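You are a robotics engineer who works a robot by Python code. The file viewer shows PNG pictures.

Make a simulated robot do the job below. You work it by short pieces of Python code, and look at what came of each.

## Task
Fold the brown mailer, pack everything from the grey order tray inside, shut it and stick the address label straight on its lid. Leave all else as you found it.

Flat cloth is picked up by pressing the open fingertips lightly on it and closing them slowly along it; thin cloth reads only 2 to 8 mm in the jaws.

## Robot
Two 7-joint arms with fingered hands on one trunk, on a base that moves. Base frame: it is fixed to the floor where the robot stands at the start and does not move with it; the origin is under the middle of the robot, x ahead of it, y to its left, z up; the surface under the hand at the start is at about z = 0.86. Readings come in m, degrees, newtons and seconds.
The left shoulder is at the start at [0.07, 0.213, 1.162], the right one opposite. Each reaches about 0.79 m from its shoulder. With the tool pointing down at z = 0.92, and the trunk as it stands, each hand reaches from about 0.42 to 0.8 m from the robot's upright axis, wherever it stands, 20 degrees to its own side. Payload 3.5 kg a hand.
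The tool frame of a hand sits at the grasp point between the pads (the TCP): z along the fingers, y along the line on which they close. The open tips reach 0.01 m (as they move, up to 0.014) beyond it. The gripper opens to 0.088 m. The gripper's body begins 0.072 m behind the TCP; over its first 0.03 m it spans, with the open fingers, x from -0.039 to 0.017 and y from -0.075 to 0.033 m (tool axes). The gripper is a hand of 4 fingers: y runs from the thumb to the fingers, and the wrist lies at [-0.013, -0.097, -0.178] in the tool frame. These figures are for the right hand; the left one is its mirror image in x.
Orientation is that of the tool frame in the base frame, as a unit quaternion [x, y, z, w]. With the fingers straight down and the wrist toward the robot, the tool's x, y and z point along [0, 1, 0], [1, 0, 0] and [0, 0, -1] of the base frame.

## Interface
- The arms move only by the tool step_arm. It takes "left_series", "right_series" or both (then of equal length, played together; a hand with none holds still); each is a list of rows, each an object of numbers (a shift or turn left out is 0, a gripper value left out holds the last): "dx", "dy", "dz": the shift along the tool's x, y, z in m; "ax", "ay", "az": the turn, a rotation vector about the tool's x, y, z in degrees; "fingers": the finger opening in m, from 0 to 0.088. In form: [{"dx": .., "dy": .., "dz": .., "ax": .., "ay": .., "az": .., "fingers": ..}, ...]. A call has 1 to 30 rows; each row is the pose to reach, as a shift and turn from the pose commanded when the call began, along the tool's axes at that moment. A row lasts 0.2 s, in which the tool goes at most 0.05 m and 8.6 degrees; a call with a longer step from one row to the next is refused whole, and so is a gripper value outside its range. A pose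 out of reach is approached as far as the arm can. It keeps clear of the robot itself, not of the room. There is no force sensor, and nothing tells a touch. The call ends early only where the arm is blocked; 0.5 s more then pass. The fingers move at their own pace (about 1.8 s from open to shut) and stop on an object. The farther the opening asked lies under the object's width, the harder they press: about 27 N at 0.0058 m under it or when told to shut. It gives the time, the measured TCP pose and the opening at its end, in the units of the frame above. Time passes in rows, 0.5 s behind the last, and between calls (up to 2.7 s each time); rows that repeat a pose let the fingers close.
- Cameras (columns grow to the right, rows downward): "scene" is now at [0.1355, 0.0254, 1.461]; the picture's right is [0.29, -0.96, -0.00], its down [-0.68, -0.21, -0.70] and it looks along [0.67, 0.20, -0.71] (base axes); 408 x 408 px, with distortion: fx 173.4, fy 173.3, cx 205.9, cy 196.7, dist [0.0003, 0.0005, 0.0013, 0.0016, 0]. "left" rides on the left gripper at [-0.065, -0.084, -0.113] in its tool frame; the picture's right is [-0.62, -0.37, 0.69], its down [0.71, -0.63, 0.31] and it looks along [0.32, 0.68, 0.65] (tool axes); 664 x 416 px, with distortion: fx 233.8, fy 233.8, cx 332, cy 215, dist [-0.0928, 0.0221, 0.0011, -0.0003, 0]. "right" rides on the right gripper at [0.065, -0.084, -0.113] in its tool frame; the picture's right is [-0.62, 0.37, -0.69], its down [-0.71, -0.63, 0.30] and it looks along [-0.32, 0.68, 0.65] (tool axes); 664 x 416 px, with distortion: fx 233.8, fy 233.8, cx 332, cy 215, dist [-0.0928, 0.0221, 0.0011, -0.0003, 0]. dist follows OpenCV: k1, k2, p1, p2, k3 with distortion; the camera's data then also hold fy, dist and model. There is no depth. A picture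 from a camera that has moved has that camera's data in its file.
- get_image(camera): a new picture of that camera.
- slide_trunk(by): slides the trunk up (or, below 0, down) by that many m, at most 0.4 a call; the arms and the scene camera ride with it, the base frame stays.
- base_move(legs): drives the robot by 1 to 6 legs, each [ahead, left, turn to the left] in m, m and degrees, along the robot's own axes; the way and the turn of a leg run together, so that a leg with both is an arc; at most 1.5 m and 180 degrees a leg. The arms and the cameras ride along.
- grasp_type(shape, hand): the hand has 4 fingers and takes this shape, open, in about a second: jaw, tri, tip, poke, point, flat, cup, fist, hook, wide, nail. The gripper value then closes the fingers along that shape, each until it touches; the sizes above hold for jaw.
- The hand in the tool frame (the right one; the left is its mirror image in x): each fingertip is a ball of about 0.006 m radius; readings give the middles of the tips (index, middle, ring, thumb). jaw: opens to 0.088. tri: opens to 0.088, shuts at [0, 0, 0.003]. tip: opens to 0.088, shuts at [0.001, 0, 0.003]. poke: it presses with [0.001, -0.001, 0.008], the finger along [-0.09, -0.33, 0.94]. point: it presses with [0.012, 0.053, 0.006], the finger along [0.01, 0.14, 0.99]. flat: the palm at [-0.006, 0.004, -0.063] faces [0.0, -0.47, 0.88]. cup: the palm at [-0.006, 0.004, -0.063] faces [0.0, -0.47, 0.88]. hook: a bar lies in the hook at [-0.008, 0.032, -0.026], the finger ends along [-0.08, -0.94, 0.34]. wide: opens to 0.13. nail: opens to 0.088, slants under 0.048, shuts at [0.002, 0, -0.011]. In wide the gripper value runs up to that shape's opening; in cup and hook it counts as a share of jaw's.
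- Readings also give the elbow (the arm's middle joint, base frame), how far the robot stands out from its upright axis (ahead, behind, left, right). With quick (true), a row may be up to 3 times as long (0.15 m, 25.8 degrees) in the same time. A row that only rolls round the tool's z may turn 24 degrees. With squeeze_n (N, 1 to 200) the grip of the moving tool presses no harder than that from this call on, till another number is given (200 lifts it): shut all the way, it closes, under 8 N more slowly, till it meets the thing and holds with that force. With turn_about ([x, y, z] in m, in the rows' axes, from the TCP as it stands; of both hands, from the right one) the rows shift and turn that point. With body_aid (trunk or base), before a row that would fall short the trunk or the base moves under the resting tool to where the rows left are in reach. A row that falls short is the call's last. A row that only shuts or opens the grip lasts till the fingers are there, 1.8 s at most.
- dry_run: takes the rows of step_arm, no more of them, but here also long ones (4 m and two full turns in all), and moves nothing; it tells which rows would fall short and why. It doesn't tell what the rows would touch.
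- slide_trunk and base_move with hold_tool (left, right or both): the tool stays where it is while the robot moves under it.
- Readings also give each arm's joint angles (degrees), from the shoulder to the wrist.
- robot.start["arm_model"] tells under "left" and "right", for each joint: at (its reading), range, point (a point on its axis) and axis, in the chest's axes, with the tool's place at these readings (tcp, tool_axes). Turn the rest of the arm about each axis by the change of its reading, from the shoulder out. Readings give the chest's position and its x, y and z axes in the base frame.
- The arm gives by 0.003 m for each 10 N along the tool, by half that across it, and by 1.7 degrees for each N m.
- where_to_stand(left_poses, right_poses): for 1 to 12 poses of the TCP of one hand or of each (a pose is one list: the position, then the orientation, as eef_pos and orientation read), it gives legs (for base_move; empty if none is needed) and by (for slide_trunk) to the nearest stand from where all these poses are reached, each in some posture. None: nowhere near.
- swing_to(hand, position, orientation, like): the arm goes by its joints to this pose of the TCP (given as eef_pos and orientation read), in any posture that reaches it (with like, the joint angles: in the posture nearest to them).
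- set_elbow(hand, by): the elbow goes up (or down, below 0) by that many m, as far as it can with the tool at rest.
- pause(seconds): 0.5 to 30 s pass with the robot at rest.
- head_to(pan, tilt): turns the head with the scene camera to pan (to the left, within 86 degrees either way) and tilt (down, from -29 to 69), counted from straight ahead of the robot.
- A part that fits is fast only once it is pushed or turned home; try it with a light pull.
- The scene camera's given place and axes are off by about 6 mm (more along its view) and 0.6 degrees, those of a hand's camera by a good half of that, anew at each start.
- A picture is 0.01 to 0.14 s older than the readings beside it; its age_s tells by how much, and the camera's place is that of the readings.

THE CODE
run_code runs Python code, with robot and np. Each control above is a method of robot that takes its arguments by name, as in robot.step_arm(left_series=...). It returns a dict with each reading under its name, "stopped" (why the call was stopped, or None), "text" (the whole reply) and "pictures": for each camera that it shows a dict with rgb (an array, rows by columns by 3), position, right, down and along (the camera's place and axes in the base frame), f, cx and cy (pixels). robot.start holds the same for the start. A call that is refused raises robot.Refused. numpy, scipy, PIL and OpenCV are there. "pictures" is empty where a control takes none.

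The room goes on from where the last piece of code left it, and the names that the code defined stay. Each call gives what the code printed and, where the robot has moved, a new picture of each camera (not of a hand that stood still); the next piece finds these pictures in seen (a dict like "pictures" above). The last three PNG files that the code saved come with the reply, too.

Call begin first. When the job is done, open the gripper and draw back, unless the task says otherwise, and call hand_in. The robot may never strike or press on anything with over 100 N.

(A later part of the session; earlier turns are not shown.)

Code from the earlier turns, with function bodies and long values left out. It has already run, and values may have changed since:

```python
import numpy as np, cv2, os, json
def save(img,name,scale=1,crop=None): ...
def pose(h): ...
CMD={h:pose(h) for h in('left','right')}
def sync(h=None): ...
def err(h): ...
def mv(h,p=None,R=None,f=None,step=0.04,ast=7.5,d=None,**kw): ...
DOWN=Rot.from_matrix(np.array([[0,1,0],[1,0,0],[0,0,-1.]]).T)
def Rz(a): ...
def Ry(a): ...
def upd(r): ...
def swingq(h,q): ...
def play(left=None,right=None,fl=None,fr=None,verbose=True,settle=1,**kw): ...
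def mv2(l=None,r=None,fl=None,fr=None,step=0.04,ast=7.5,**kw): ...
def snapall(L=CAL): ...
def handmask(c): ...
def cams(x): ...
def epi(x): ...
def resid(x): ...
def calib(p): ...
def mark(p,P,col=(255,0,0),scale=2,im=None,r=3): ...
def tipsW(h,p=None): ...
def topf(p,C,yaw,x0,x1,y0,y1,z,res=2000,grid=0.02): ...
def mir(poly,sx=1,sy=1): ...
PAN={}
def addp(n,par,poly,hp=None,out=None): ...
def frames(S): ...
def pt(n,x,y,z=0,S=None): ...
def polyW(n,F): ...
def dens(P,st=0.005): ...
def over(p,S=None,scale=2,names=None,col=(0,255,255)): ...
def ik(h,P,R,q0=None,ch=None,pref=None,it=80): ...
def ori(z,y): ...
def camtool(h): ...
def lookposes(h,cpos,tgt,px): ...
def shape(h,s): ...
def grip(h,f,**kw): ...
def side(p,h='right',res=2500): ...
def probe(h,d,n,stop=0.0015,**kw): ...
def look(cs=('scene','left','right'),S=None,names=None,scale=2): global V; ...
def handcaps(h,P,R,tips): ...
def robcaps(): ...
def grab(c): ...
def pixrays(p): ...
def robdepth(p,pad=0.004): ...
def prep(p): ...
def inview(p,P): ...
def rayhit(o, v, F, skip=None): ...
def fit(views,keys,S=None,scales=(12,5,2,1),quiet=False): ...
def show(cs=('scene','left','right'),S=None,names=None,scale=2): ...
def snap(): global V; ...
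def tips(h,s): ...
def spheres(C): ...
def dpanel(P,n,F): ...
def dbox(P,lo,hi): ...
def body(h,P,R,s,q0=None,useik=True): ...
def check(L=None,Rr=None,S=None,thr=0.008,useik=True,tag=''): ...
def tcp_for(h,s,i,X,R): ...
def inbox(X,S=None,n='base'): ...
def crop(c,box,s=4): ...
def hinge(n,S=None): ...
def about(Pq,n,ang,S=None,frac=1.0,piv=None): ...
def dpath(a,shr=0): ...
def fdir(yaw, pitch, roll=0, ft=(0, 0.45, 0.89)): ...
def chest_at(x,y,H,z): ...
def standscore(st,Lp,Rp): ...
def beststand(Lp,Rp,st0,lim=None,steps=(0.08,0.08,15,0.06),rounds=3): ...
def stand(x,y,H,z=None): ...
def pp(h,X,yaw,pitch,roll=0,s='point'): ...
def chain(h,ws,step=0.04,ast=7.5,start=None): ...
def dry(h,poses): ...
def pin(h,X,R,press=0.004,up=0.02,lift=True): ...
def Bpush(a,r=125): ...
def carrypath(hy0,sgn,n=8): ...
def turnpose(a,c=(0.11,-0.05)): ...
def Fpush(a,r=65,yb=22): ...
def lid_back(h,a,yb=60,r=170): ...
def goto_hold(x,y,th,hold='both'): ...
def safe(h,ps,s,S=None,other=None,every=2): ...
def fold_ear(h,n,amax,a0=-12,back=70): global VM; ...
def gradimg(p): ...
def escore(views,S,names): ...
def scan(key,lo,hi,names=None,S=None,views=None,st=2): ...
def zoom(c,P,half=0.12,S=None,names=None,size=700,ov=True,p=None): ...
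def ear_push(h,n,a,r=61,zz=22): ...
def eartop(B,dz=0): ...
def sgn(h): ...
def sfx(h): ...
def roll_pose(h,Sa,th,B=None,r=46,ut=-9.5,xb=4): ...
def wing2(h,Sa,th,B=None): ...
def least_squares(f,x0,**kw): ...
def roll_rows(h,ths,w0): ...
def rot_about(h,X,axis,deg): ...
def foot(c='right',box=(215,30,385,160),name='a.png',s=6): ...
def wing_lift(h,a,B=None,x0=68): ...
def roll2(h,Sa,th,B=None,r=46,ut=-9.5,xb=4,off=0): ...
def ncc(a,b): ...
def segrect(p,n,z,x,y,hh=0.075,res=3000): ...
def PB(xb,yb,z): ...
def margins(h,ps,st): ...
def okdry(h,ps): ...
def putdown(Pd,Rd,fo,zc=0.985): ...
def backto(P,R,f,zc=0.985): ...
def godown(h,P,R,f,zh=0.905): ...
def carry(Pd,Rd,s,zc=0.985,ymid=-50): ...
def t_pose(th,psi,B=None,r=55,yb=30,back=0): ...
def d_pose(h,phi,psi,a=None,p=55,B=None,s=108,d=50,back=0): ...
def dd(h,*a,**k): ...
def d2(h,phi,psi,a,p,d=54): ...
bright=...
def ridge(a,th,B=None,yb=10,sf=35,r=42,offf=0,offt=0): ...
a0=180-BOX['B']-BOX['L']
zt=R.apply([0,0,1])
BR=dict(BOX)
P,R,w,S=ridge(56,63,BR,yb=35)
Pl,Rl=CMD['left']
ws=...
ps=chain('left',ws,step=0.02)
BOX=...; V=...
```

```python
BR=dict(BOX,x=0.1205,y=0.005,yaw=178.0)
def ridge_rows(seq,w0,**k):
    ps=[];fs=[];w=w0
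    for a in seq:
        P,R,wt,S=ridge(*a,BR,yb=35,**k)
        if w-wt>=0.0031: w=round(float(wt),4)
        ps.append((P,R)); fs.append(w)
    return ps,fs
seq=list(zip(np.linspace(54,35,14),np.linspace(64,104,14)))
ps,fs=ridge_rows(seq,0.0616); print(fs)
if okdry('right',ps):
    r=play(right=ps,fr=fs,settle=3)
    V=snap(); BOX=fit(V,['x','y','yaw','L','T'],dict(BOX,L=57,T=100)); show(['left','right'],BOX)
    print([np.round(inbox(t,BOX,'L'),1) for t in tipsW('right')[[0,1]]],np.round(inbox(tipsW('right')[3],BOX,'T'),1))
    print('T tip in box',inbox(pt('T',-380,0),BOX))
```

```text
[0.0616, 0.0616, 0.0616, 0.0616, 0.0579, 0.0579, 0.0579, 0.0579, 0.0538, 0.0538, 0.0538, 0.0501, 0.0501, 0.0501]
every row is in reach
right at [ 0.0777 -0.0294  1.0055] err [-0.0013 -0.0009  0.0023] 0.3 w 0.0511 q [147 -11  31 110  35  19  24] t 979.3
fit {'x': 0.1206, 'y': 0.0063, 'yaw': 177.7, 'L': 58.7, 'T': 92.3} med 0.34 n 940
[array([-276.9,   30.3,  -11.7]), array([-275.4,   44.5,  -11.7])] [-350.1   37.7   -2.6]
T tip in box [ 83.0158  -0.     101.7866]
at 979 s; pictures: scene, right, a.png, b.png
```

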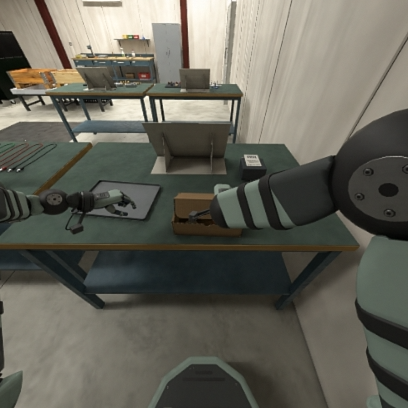

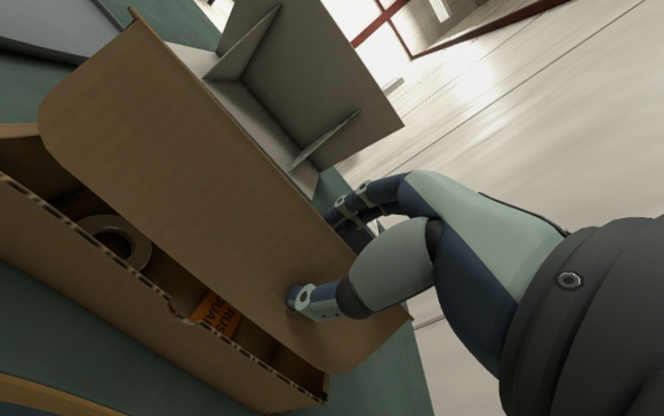

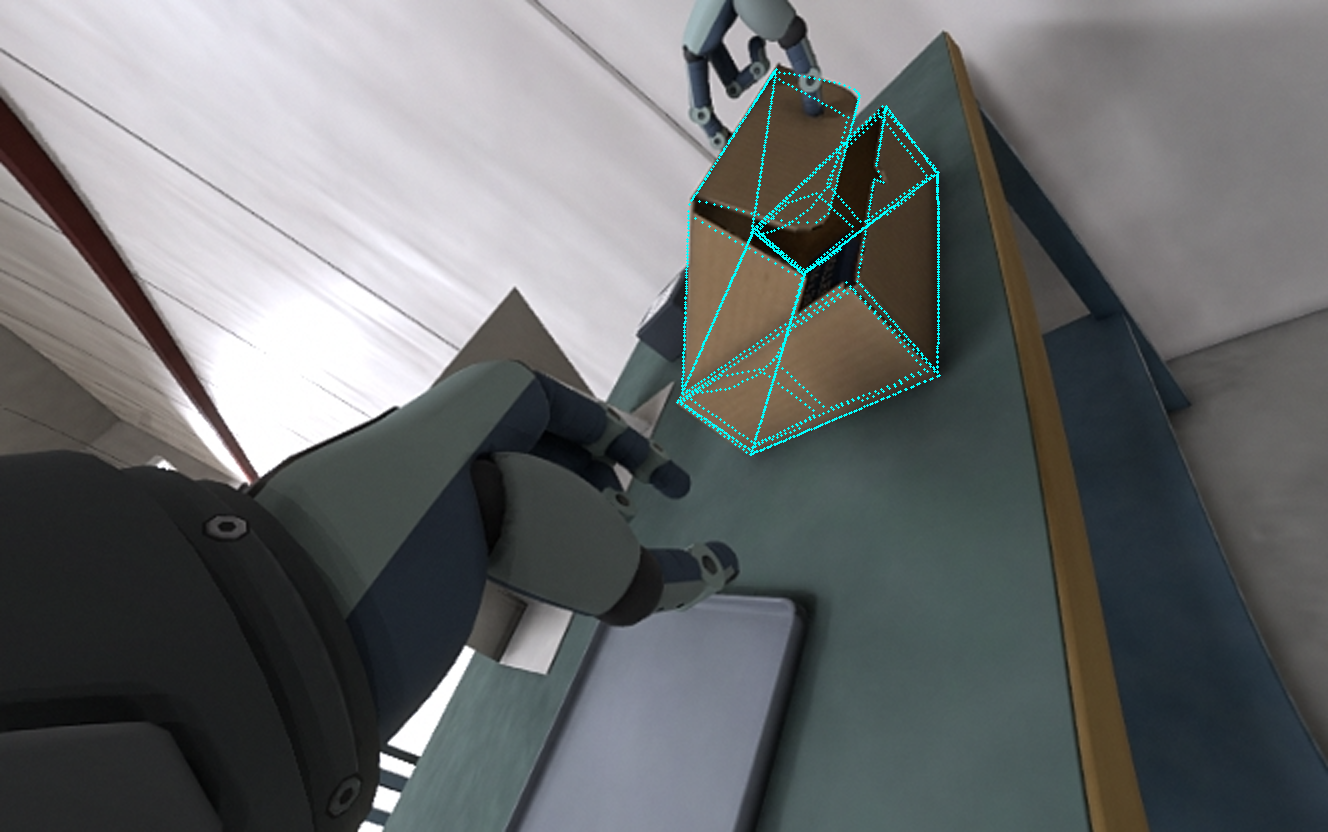

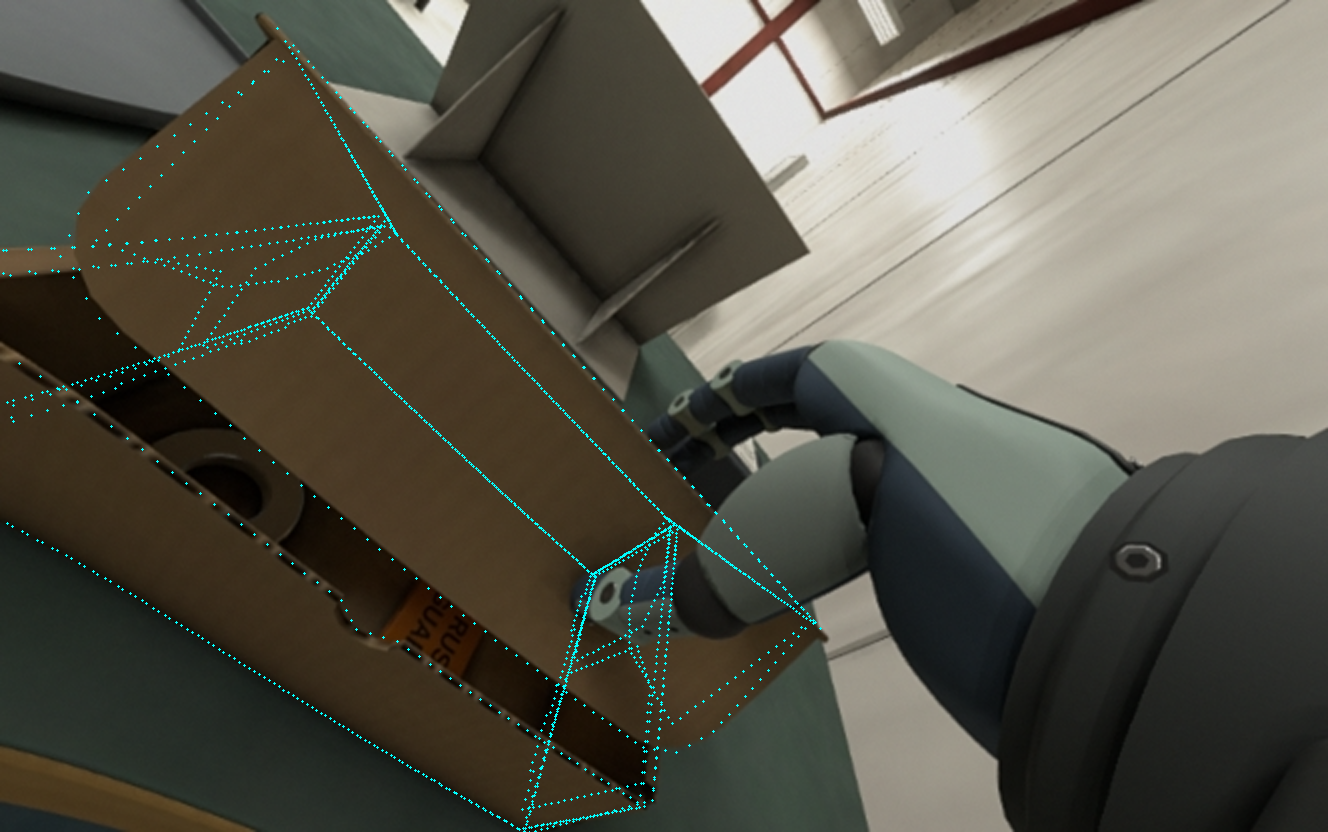

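```python
seq=[(35,107),(34.5,110),(34,113),(33,115),(32,115),(31,115)]
ps,fs=ridge_rows(seq,0.0501); print(fs)
r=play(right=ps,fr=fs,settle=3)
V=snap(); BOX=fit(V,['x','y','yaw','L','T'],dict(BOX,L=62,T=102)); show(['left','right'],BOX)
print([np.round(inbox(t,BOX,'L'),1) for t in tipsW('right')[[0,1]]],np.round(inbox(tipsW('right')[3],BOX,'T'),1))
print('T tip in box',inbox(pt('T',-380,0),BOX))
save(bright(zoom('left',pt('base',70,-80,85),0.06,BOX,ov=False)),'c.png')
```

```text
[0.0461, 0.0461, 0.0461, 0.0423, 0.0423, 0.0423]
right at [ 0.076  -0.0282  0.9944] err [-0.0021  0.0004  0.0017] 0.3 w 0.0434 q [140 -12  35 114  50  36  33] t 981.2
fit {'x': 0.1281, 'y': 0.0054, 'yaw': 178.7, 'L': 62.4, 'T': 95.1} med 0.63 n 839
[array([-284.8,   28.1,   -6. ]), array([-285.2,   42.3,   -5.1])] [-353.4   35.1   -5. ]
T tip in box [81.2921  0.     89.4711]
at 981 s; pictures: scene, right, a.png, b.png, c.png
```

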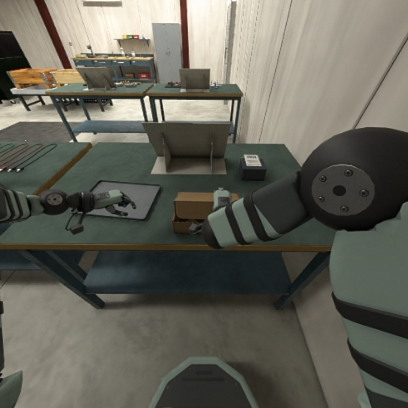

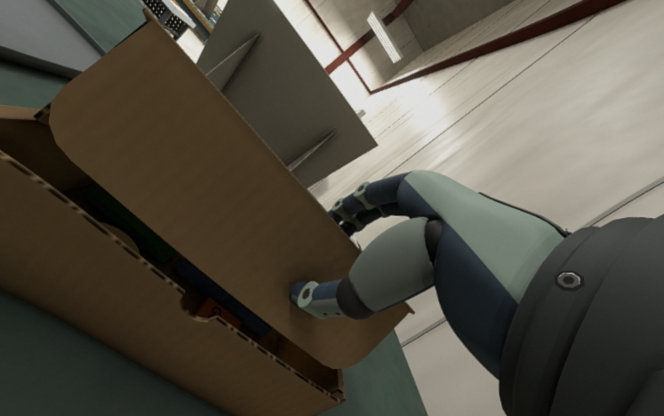

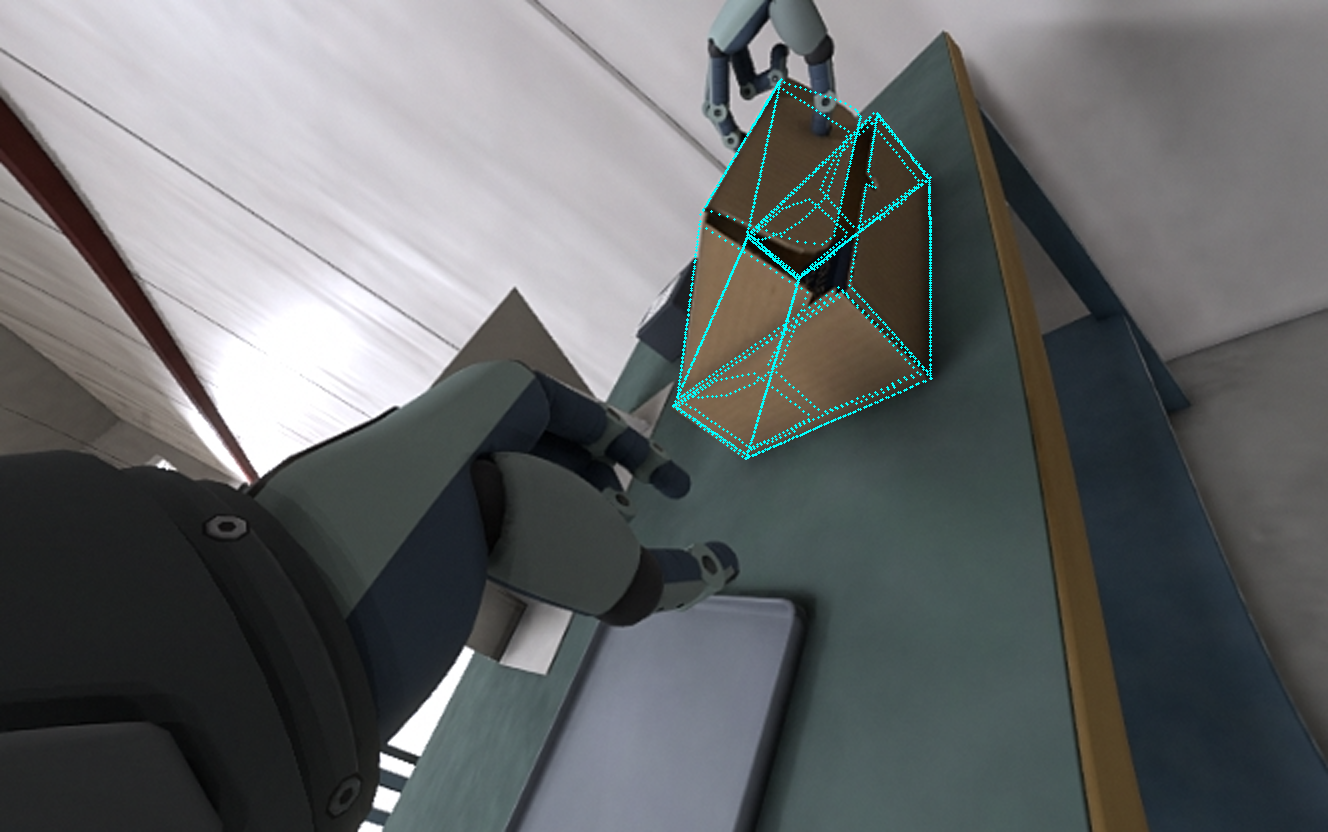

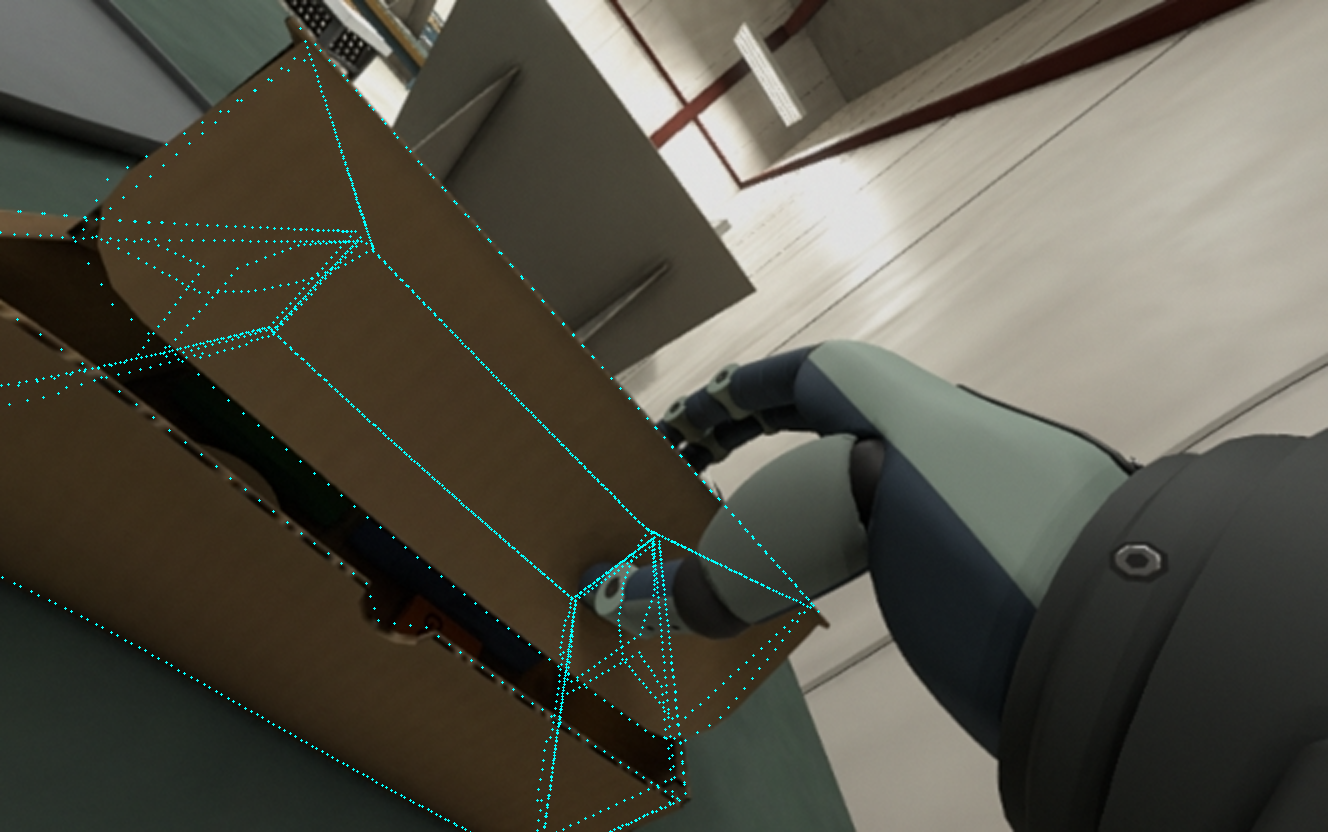

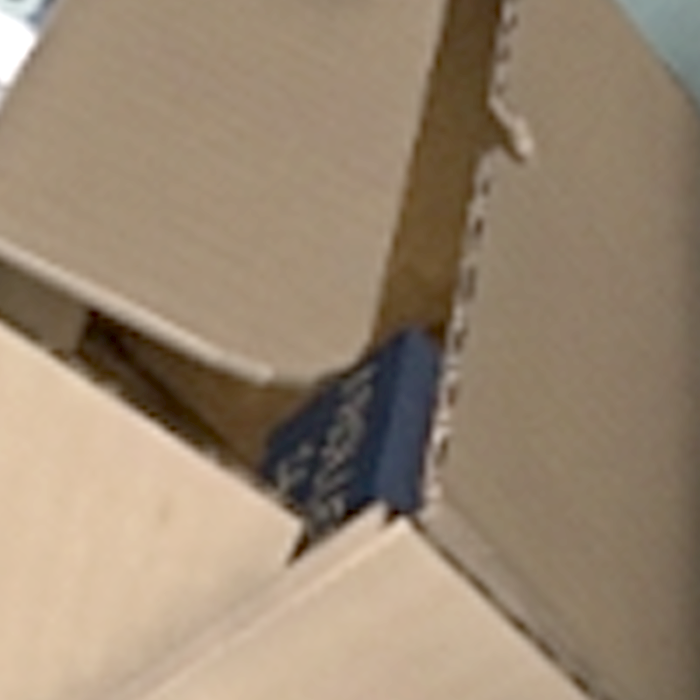

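```python
BR=dict(BOX)
def rel_ridge(s0,seq,w0,base=None):
    P0,R0,wa,_=ridge(*s0,BR,yb=35,sf=25,r=43.5); Pc,Rc=base or CMD['right']; ps=[];fs=[];w=w0
    for s_ in seq:
        P,R,wb,_=ridge(*s_,BR,yb=35,sf=25,r=43.5); wt=w0+wb-wa
        if abs(w-wt)>=0.003: w=round(float(wt),4)
        ps.append((Pc+P-P0,R*R0.inv()*Rc)); fs.append(w)
    return ps,fs
ps,fs=rel_ridge((30,97),[(29.4,99),(28.8,102),(28.2,105),(27.8,107)],0.0423); print(fs)
fs=[0.0423,0.039,0.039,0.039]
r=play(right=ps,fr=fs,settle=3)
V=snap(); BOX=fit(V,['x','y','yaw','L','T'],dict(BOX,L=64,T=102)); show(['left','right'],BOX)
print([np.round(inbox(t,BOX,'L'),1) for t in tipsW('right')[[0,1]]],np.round(inbox(tipsW('right')[3],BOX,'T'),1))
print('T tip in box',inbox(pt('T',-380,0),BOX))
save(bright(zoom('left',pt('base',70,-80,85),0.06,BOX,ov=False)),'c.png')
```

```text
[0.0423, 0.0423, 0.0423, 0.0389]
right at [ 0.0777 -0.0275  0.9872] err [-0.0015  0.001   0.0016] 0.3 w 0.0397 q [132 -14  37 114  68  47  46] t 983.1
fit {'x': 0.1279, 'y': 0.0067, 'yaw': 179.4, 'L': 64.6, 'T': 98.3} med 0.68 n 831
[array([-284.5,   27.8,   -4.7]), array([-283.4,   41.6,   -6.7])] [-352.5   34.6    1. ]
T tip in box [78.1359  0.     81.8762]
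at 983 s; pictures: scene, right, a.png, b.png, c.png
```

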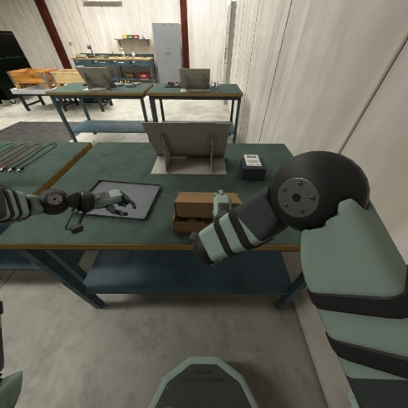

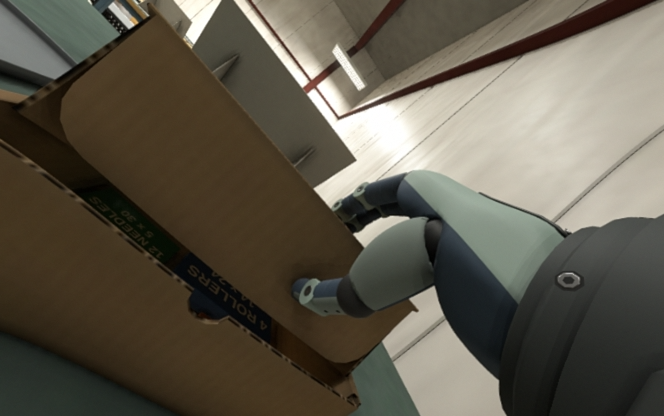

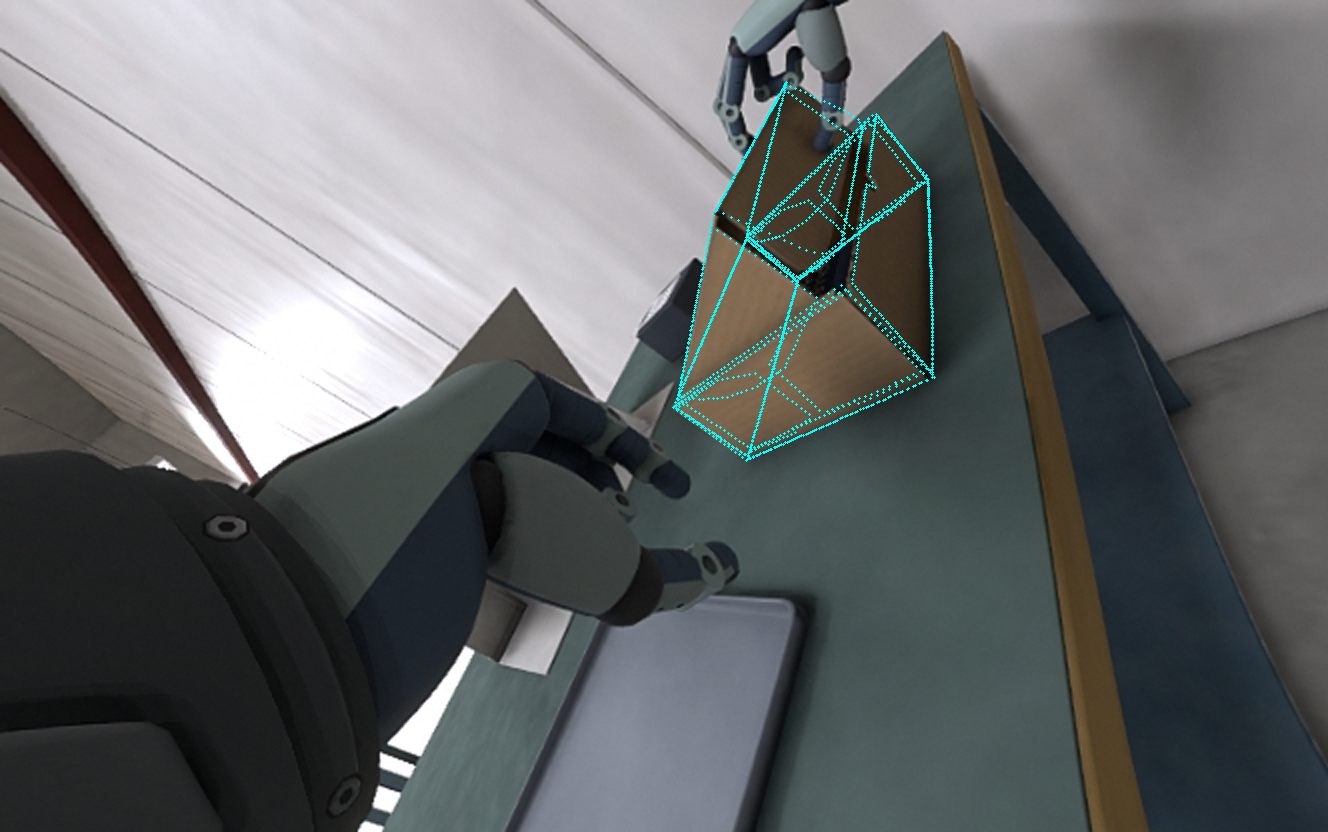

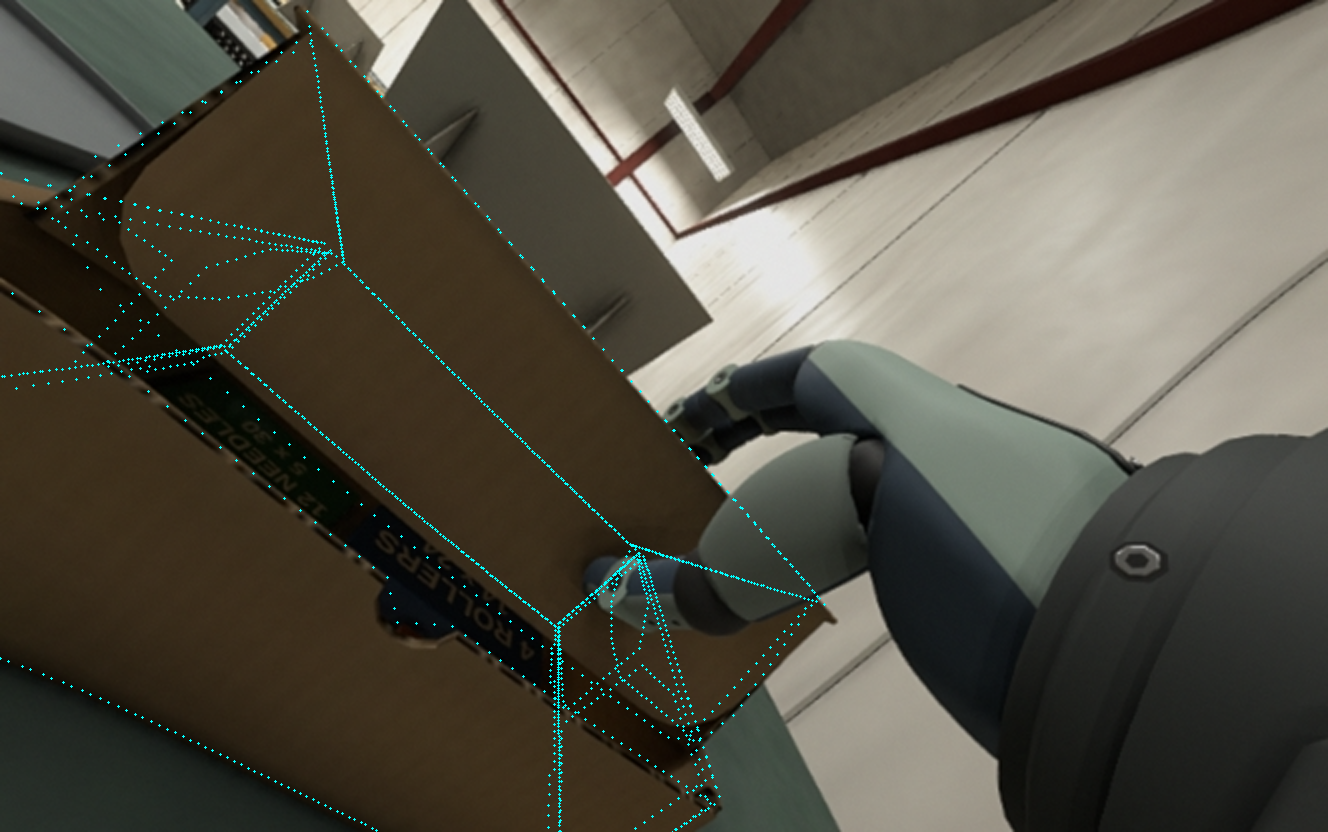

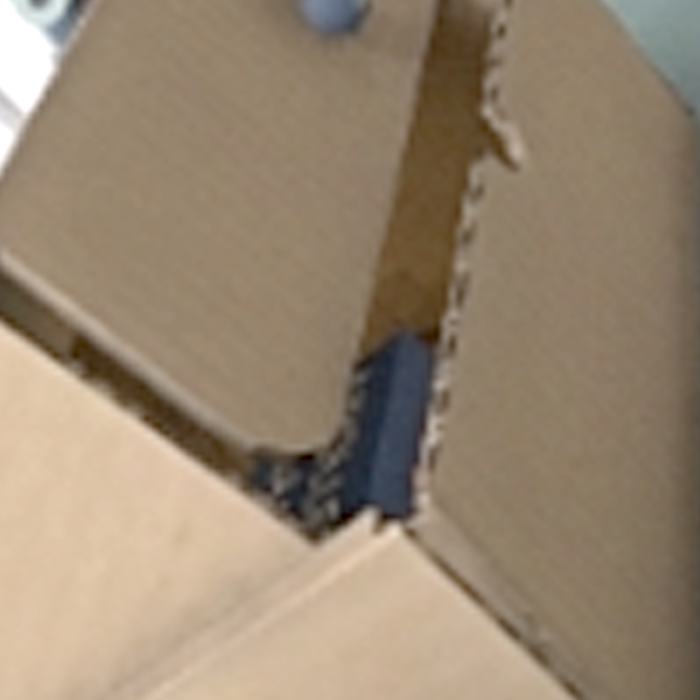

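```python
ps,fs=rel_ridge((27.8,107),[(26.5,106.5),(25,106),(23.5,105),(22,104),(20.5,103)],0.039); print(fs)
if okdry('right',ps):
    r=play(right=ps,fr=0.039,settle=3)
    V=snap(); BOX=fit(V,['x','y','yaw','L'],dict(BOX,L=72,T=102)); save(V['right']['rgb'],'a.png',2)
    print([np.round(inbox(t,BOX),1) for t in tipsW('right')[[0,1,3]]])
    save(bright(zoom('left',pt('base',70,-60,85),0.08,BOX,ov=False)),'c.png')
```

```text
[0.039, 0.039, 0.039, 0.039, 0.039]
every row is in reach
right at [ 0.0715 -0.0277  0.9689] err [-0.0009  0.0007  0.0003] 0.2 w 0.0391 q [124 -20  35 112  83  52  63] t 985.2
fit {'x': 0.1284, 'y': 0.0059, 'yaw': 178.6, 'L': 72.0} med 0.62 n 910
[array([ 36.4,  28. , 124.3]), array([ 35.5,  43.6, 123.4]), array([73.6, 35.6, 86.5])]
at 985 s; pictures: scene, right, a.png, c.png
```

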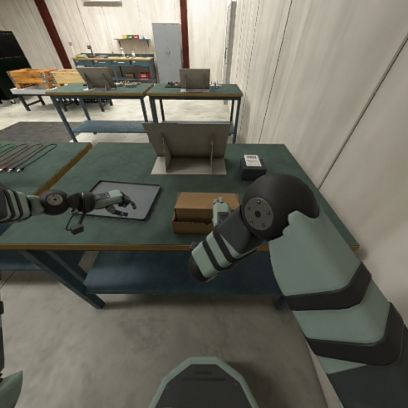

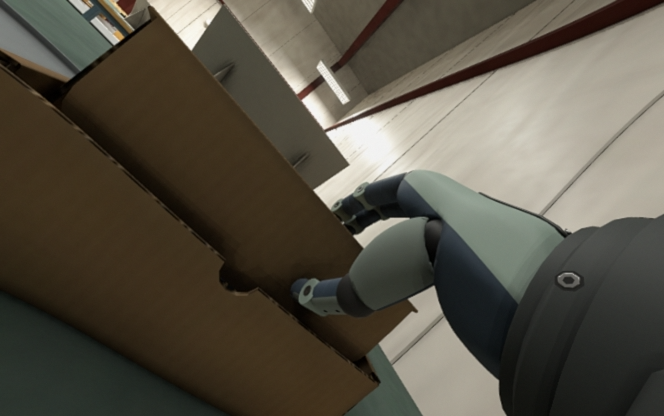

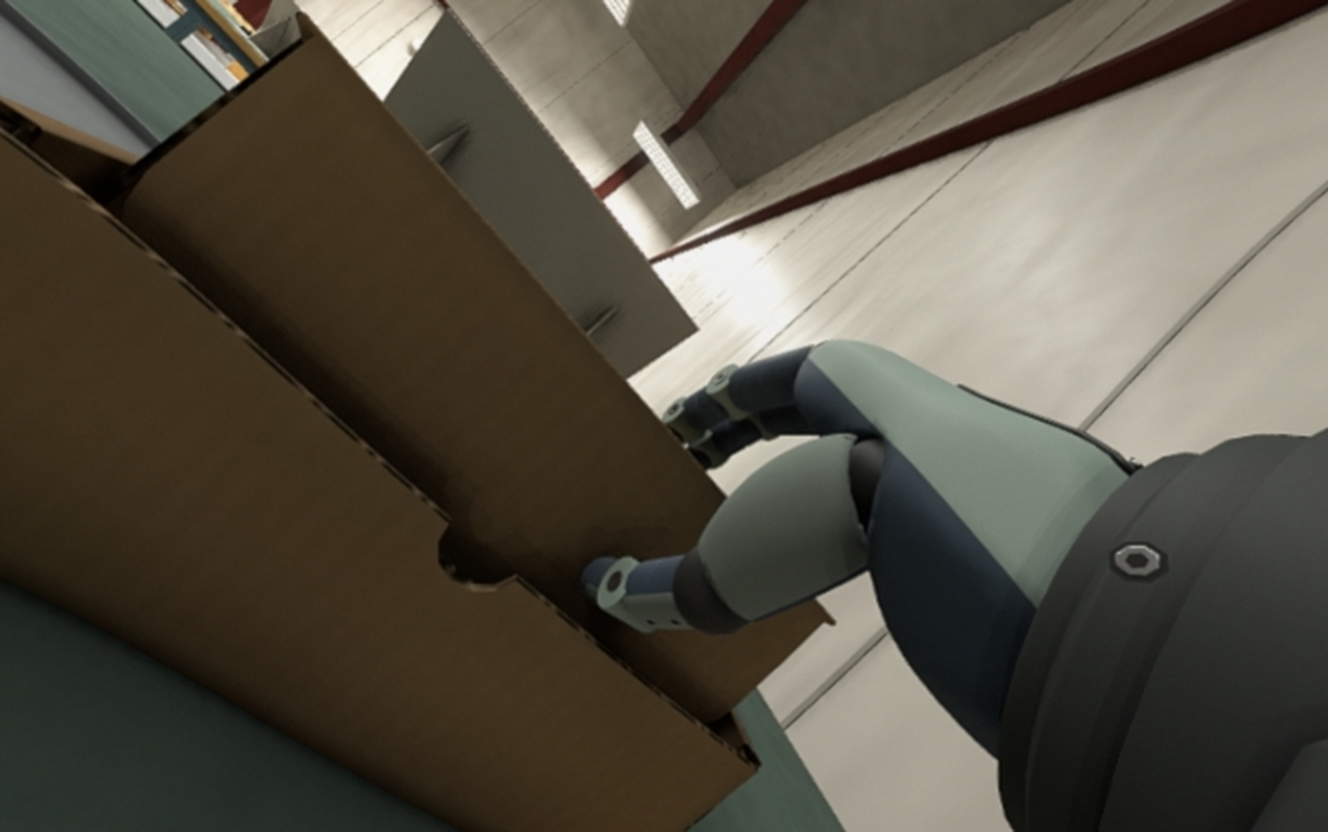

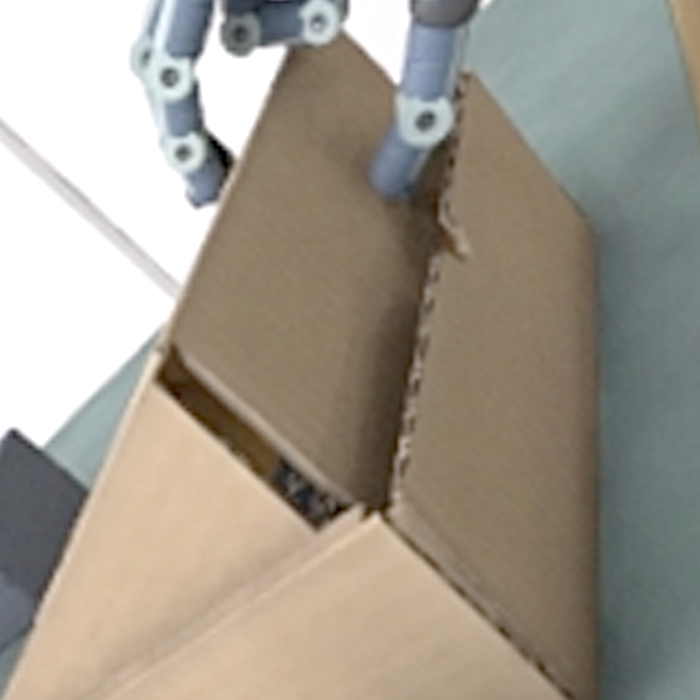

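```python
Pc,Rc=CMD['right']; Xf=Pc+Rc.apply([0,0.039/2+0.006,0.003]); pit0=np.degrees(np.arcsin(Rc.apply([0,1,0])[2])); print(pit0,inbox(Xf,BOX,'L'))
ps=[];fs=[]
for pit,w in zip(np.linspace(pit0,8,9)[1:],[0.039,0.043,0.043,0.047,0.047,0.051,0.051,0.055]):
    R=Rz(BOX['yaw']-180)*Ry(-pit)*DOWN; ps.append((Xf-R.apply([0,w/2+0.006,0.003]),R)); fs.append(w)
xl=inbox(Xf,BOX,'L'); BC=dict(BOX)
def lidpress(a,pit=8,w=0.055):
    R=Rz(BC['yaw']-180)*Ry(-pit)*DOWN; X=pt('L',xl[0],xl[1],-6.5,dict(BC,L=180-a-BC['B'])); return X-R.apply([0,w/2+0.006,0.003]),R
ps2=[lidpress(a) for a in np.arange(19,5,-2.0)]
if okdry('right',ps+ps2):
    r=play(right=ps,fr=fs,settle=2)
    r=play(right=ps2,settle=2)
    V=snap(); BOX=fit(V,['x','y','yaw','L'],dict(BOX,L=85,T=92)); show(['left','right'],BOX)
    print([np.round(inbox(t,BOX),1) for t in tipsW('right')[[0,1,3]]])
```

```text
46.39398222154806 [-282.2149   35.8914   -4.2206]
every row is in reach
right at [ 0.059  -0.0288  0.9853] err [ 0.0004 -0.0004  0.002 ] 0.3 w 0.0563 q [138   4  44 106  46   8   9] t 987.7
right at [ 0.051  -0.0268  0.9579] err [0.0003 0.0014 0.0011] 0.3 w 0.0551 q [135   3  44 108  47  13  11] t 989.7
fit {'x': 0.1287, 'y': 0.0074, 'yaw': 178.8, 'L': 85.1} med 0.39 n 985
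[array([43. , 28.4, 97.9]), array([45. , 44.4, 98.3]), array([109.8,  35.3,  88.5])]
at 990 s; pictures: scene, right, a.png, b.png
```

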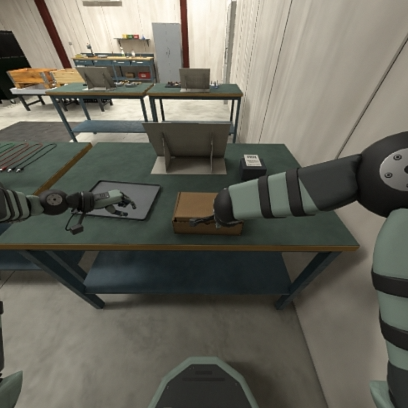

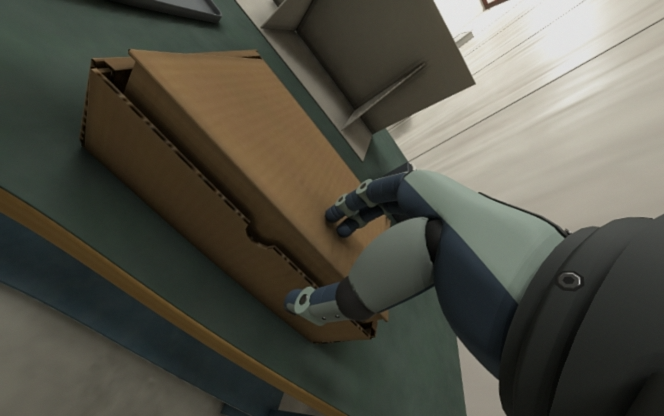

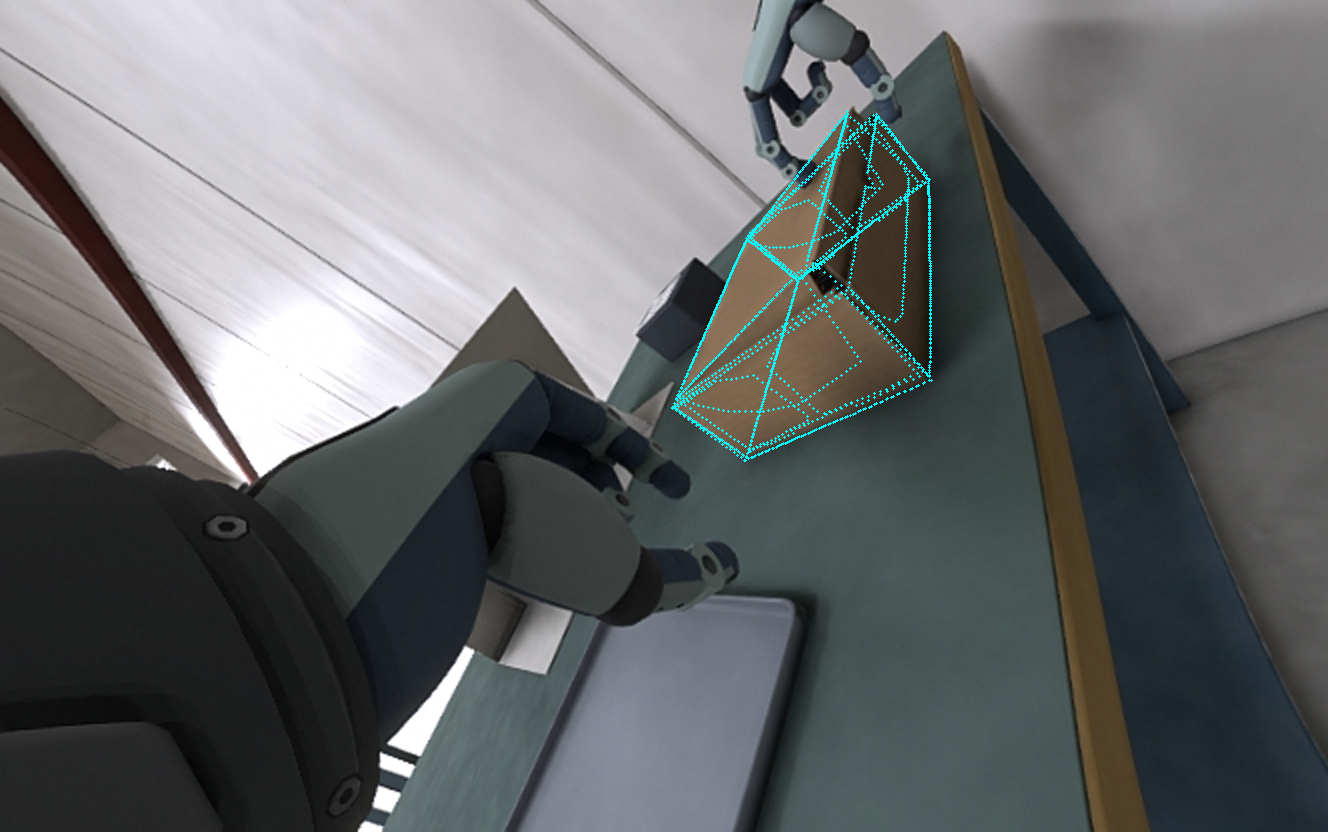

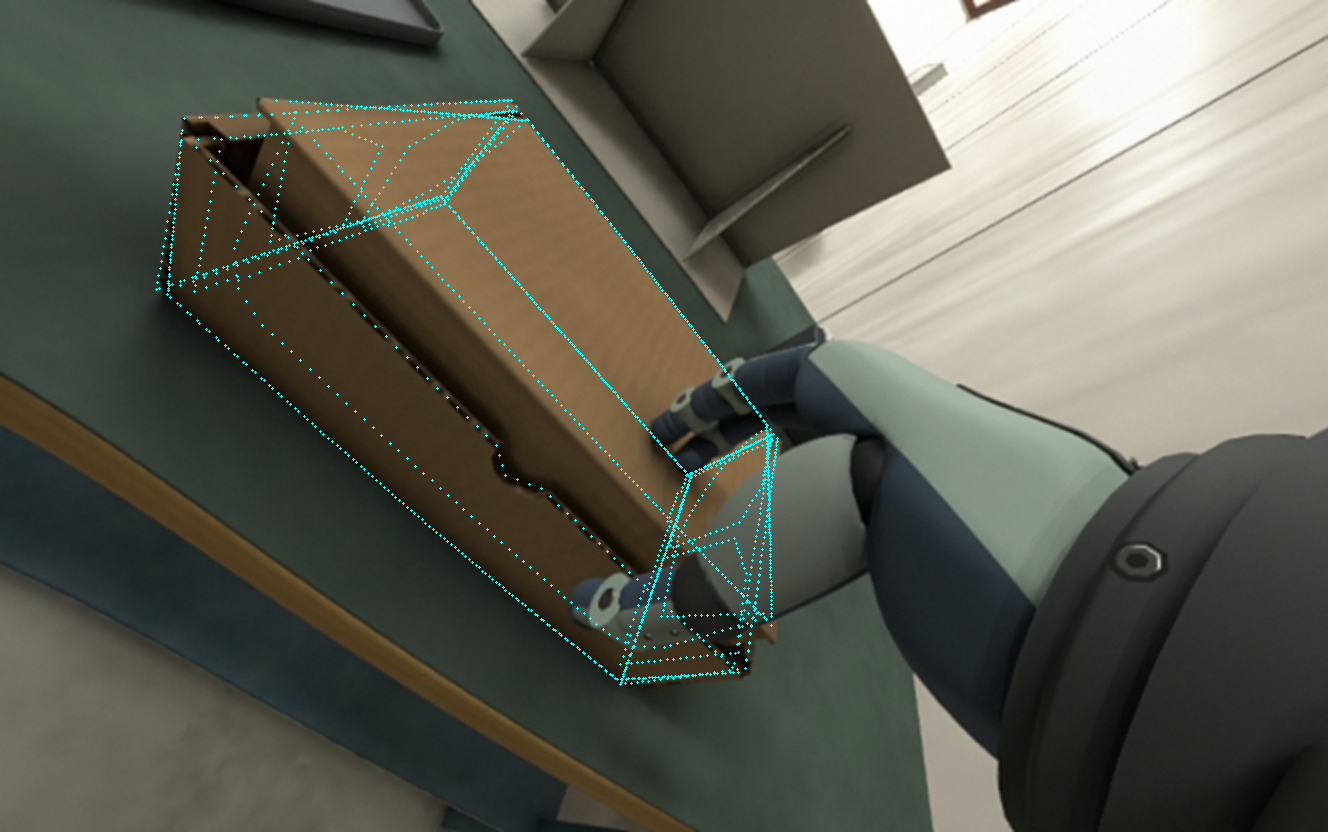

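```python
for a in [5,3,1.5,0,-1,-2,-3,-4]:
    r=play(right=[lidpress(a)],settle=2,verbose=False); e=err('right')[0]
    print(a,e,[np.round(inbox(t,BOX)[2],1) for t in tipsW('right')[[0,1]]])
    if e[2]>0.0052 or not r['ok']: break
V=snap(); BOX=fit(V,['x','y','yaw','L'],dict(BOX,L=92,T=90)); save(V['right']['rgb'],'a.png',2)
save(bright(zoom('left',pt('base',20,-60,75),0.12,BOX,ov=False)),'b.png')
```

```text
5 [-0.0003 -0.0008  0.0009] [np.float64(93.1), np.float64(93.7)]
3 [0.0003 0.0002 0.0021] [np.float64(89.9), np.float64(90.5)]
1.5 [ 0.0003 -0.0011  0.0017] [np.float64(86.3), np.float64(85.8)]
0 [0.0007 0.0002 0.0001] [np.float64(81.3), np.float64(81.5)]
-1 [ 0.     -0.0012  0.0011] [np.float64(80.1), np.float64(80.3)]
-2 [0.0007 0.0004 0.0019] [np.float64(78.8), np.float64(79.8)]
-3 [ 0.0008 -0.      0.0038] [np.float64(78.6), np.float64(78.7)]
-4 [ 0.0009 -0.      0.006 ] [np.float64(78.9), np.float64(78.9)]
fit {'x': 0.1276, 'y': 0.0061, 'yaw': 178.8, 'L': 91.2} med 0.56 n 931
at 996 s; pictures: scene, right, a.png, b.png
```

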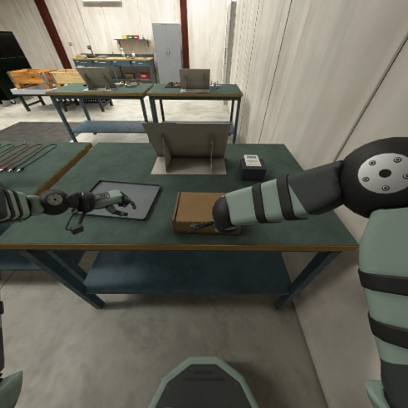

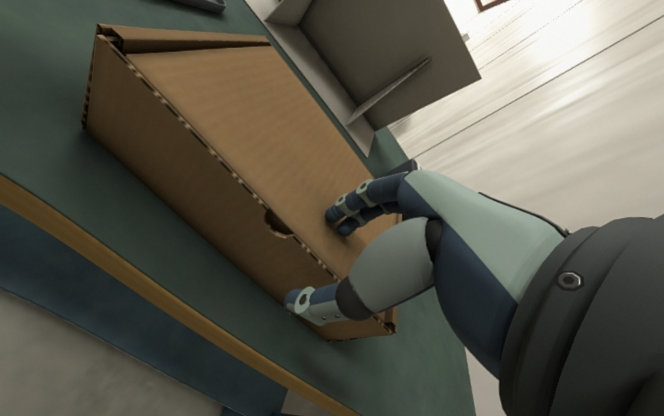

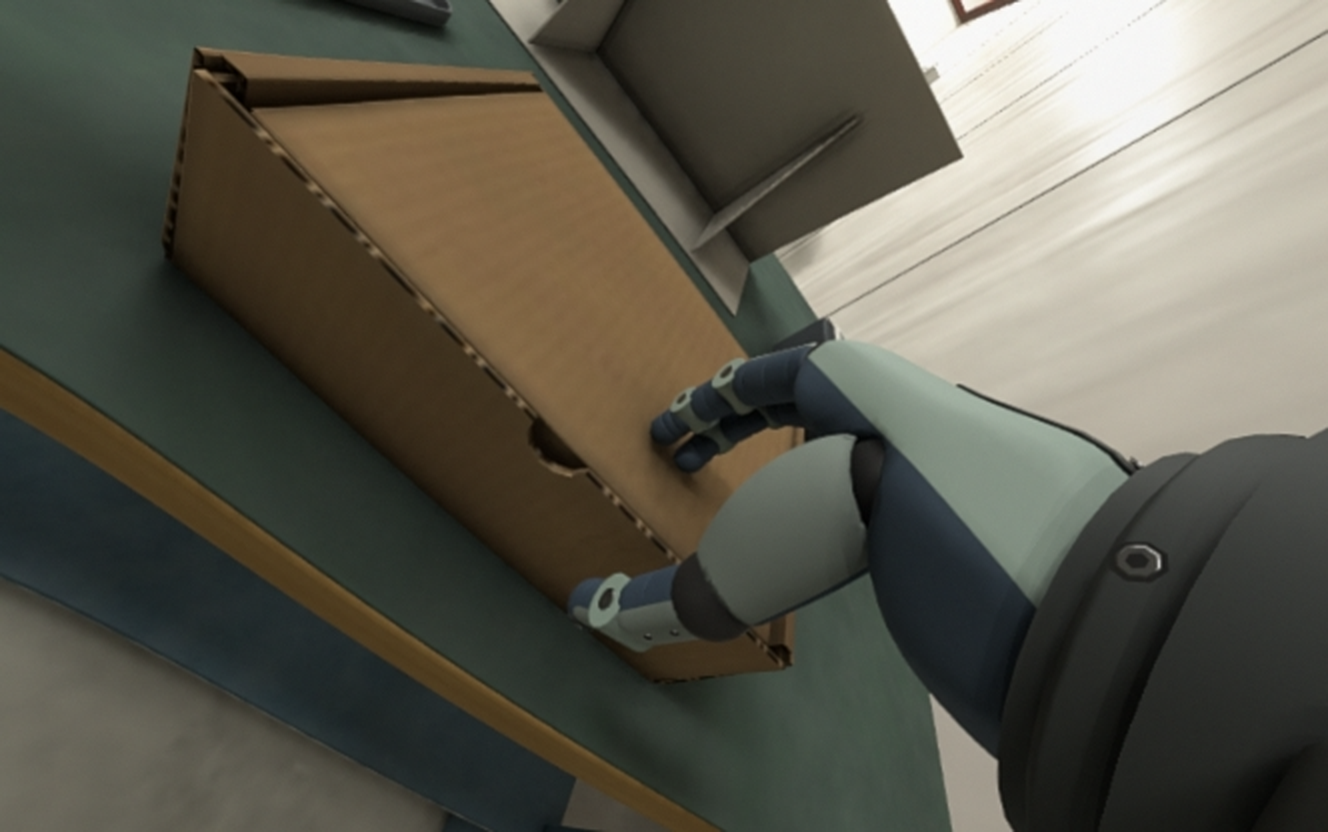

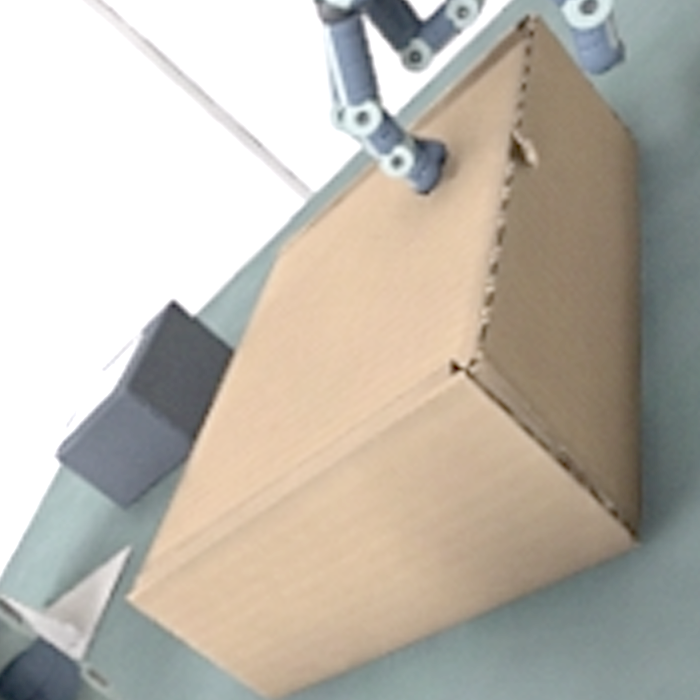

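```python
mv('right',d=[0,0,0.016],step=0.003,settle=2,squeeze_n=200)
mv('right',d=[0,-0.02,0.05],step=0.02,verbose=False)
V=snap(); a=bright(zoom('left',pt('base',20,-60,75),0.12,BOX,ov=False,size=600))
upd(robot.pause(seconds=5))
V=snap(); b=bright(zoom('left',pt('base',20,-60,75),0.12,BOX,ov=False,size=600))
save(np.hstack([a,b]),'b.png'); save(V['right']['rgb'],'a.png',2)
```

```text
right at [ 0.05   -0.0281  0.9492] err [ 0.0011 -0.      0.0009] 0.1 w 0.056 q [134   2  44 108  46  14  12] t 997.5
at 1004 s; pictures: scene, right, b.png, a.png
```

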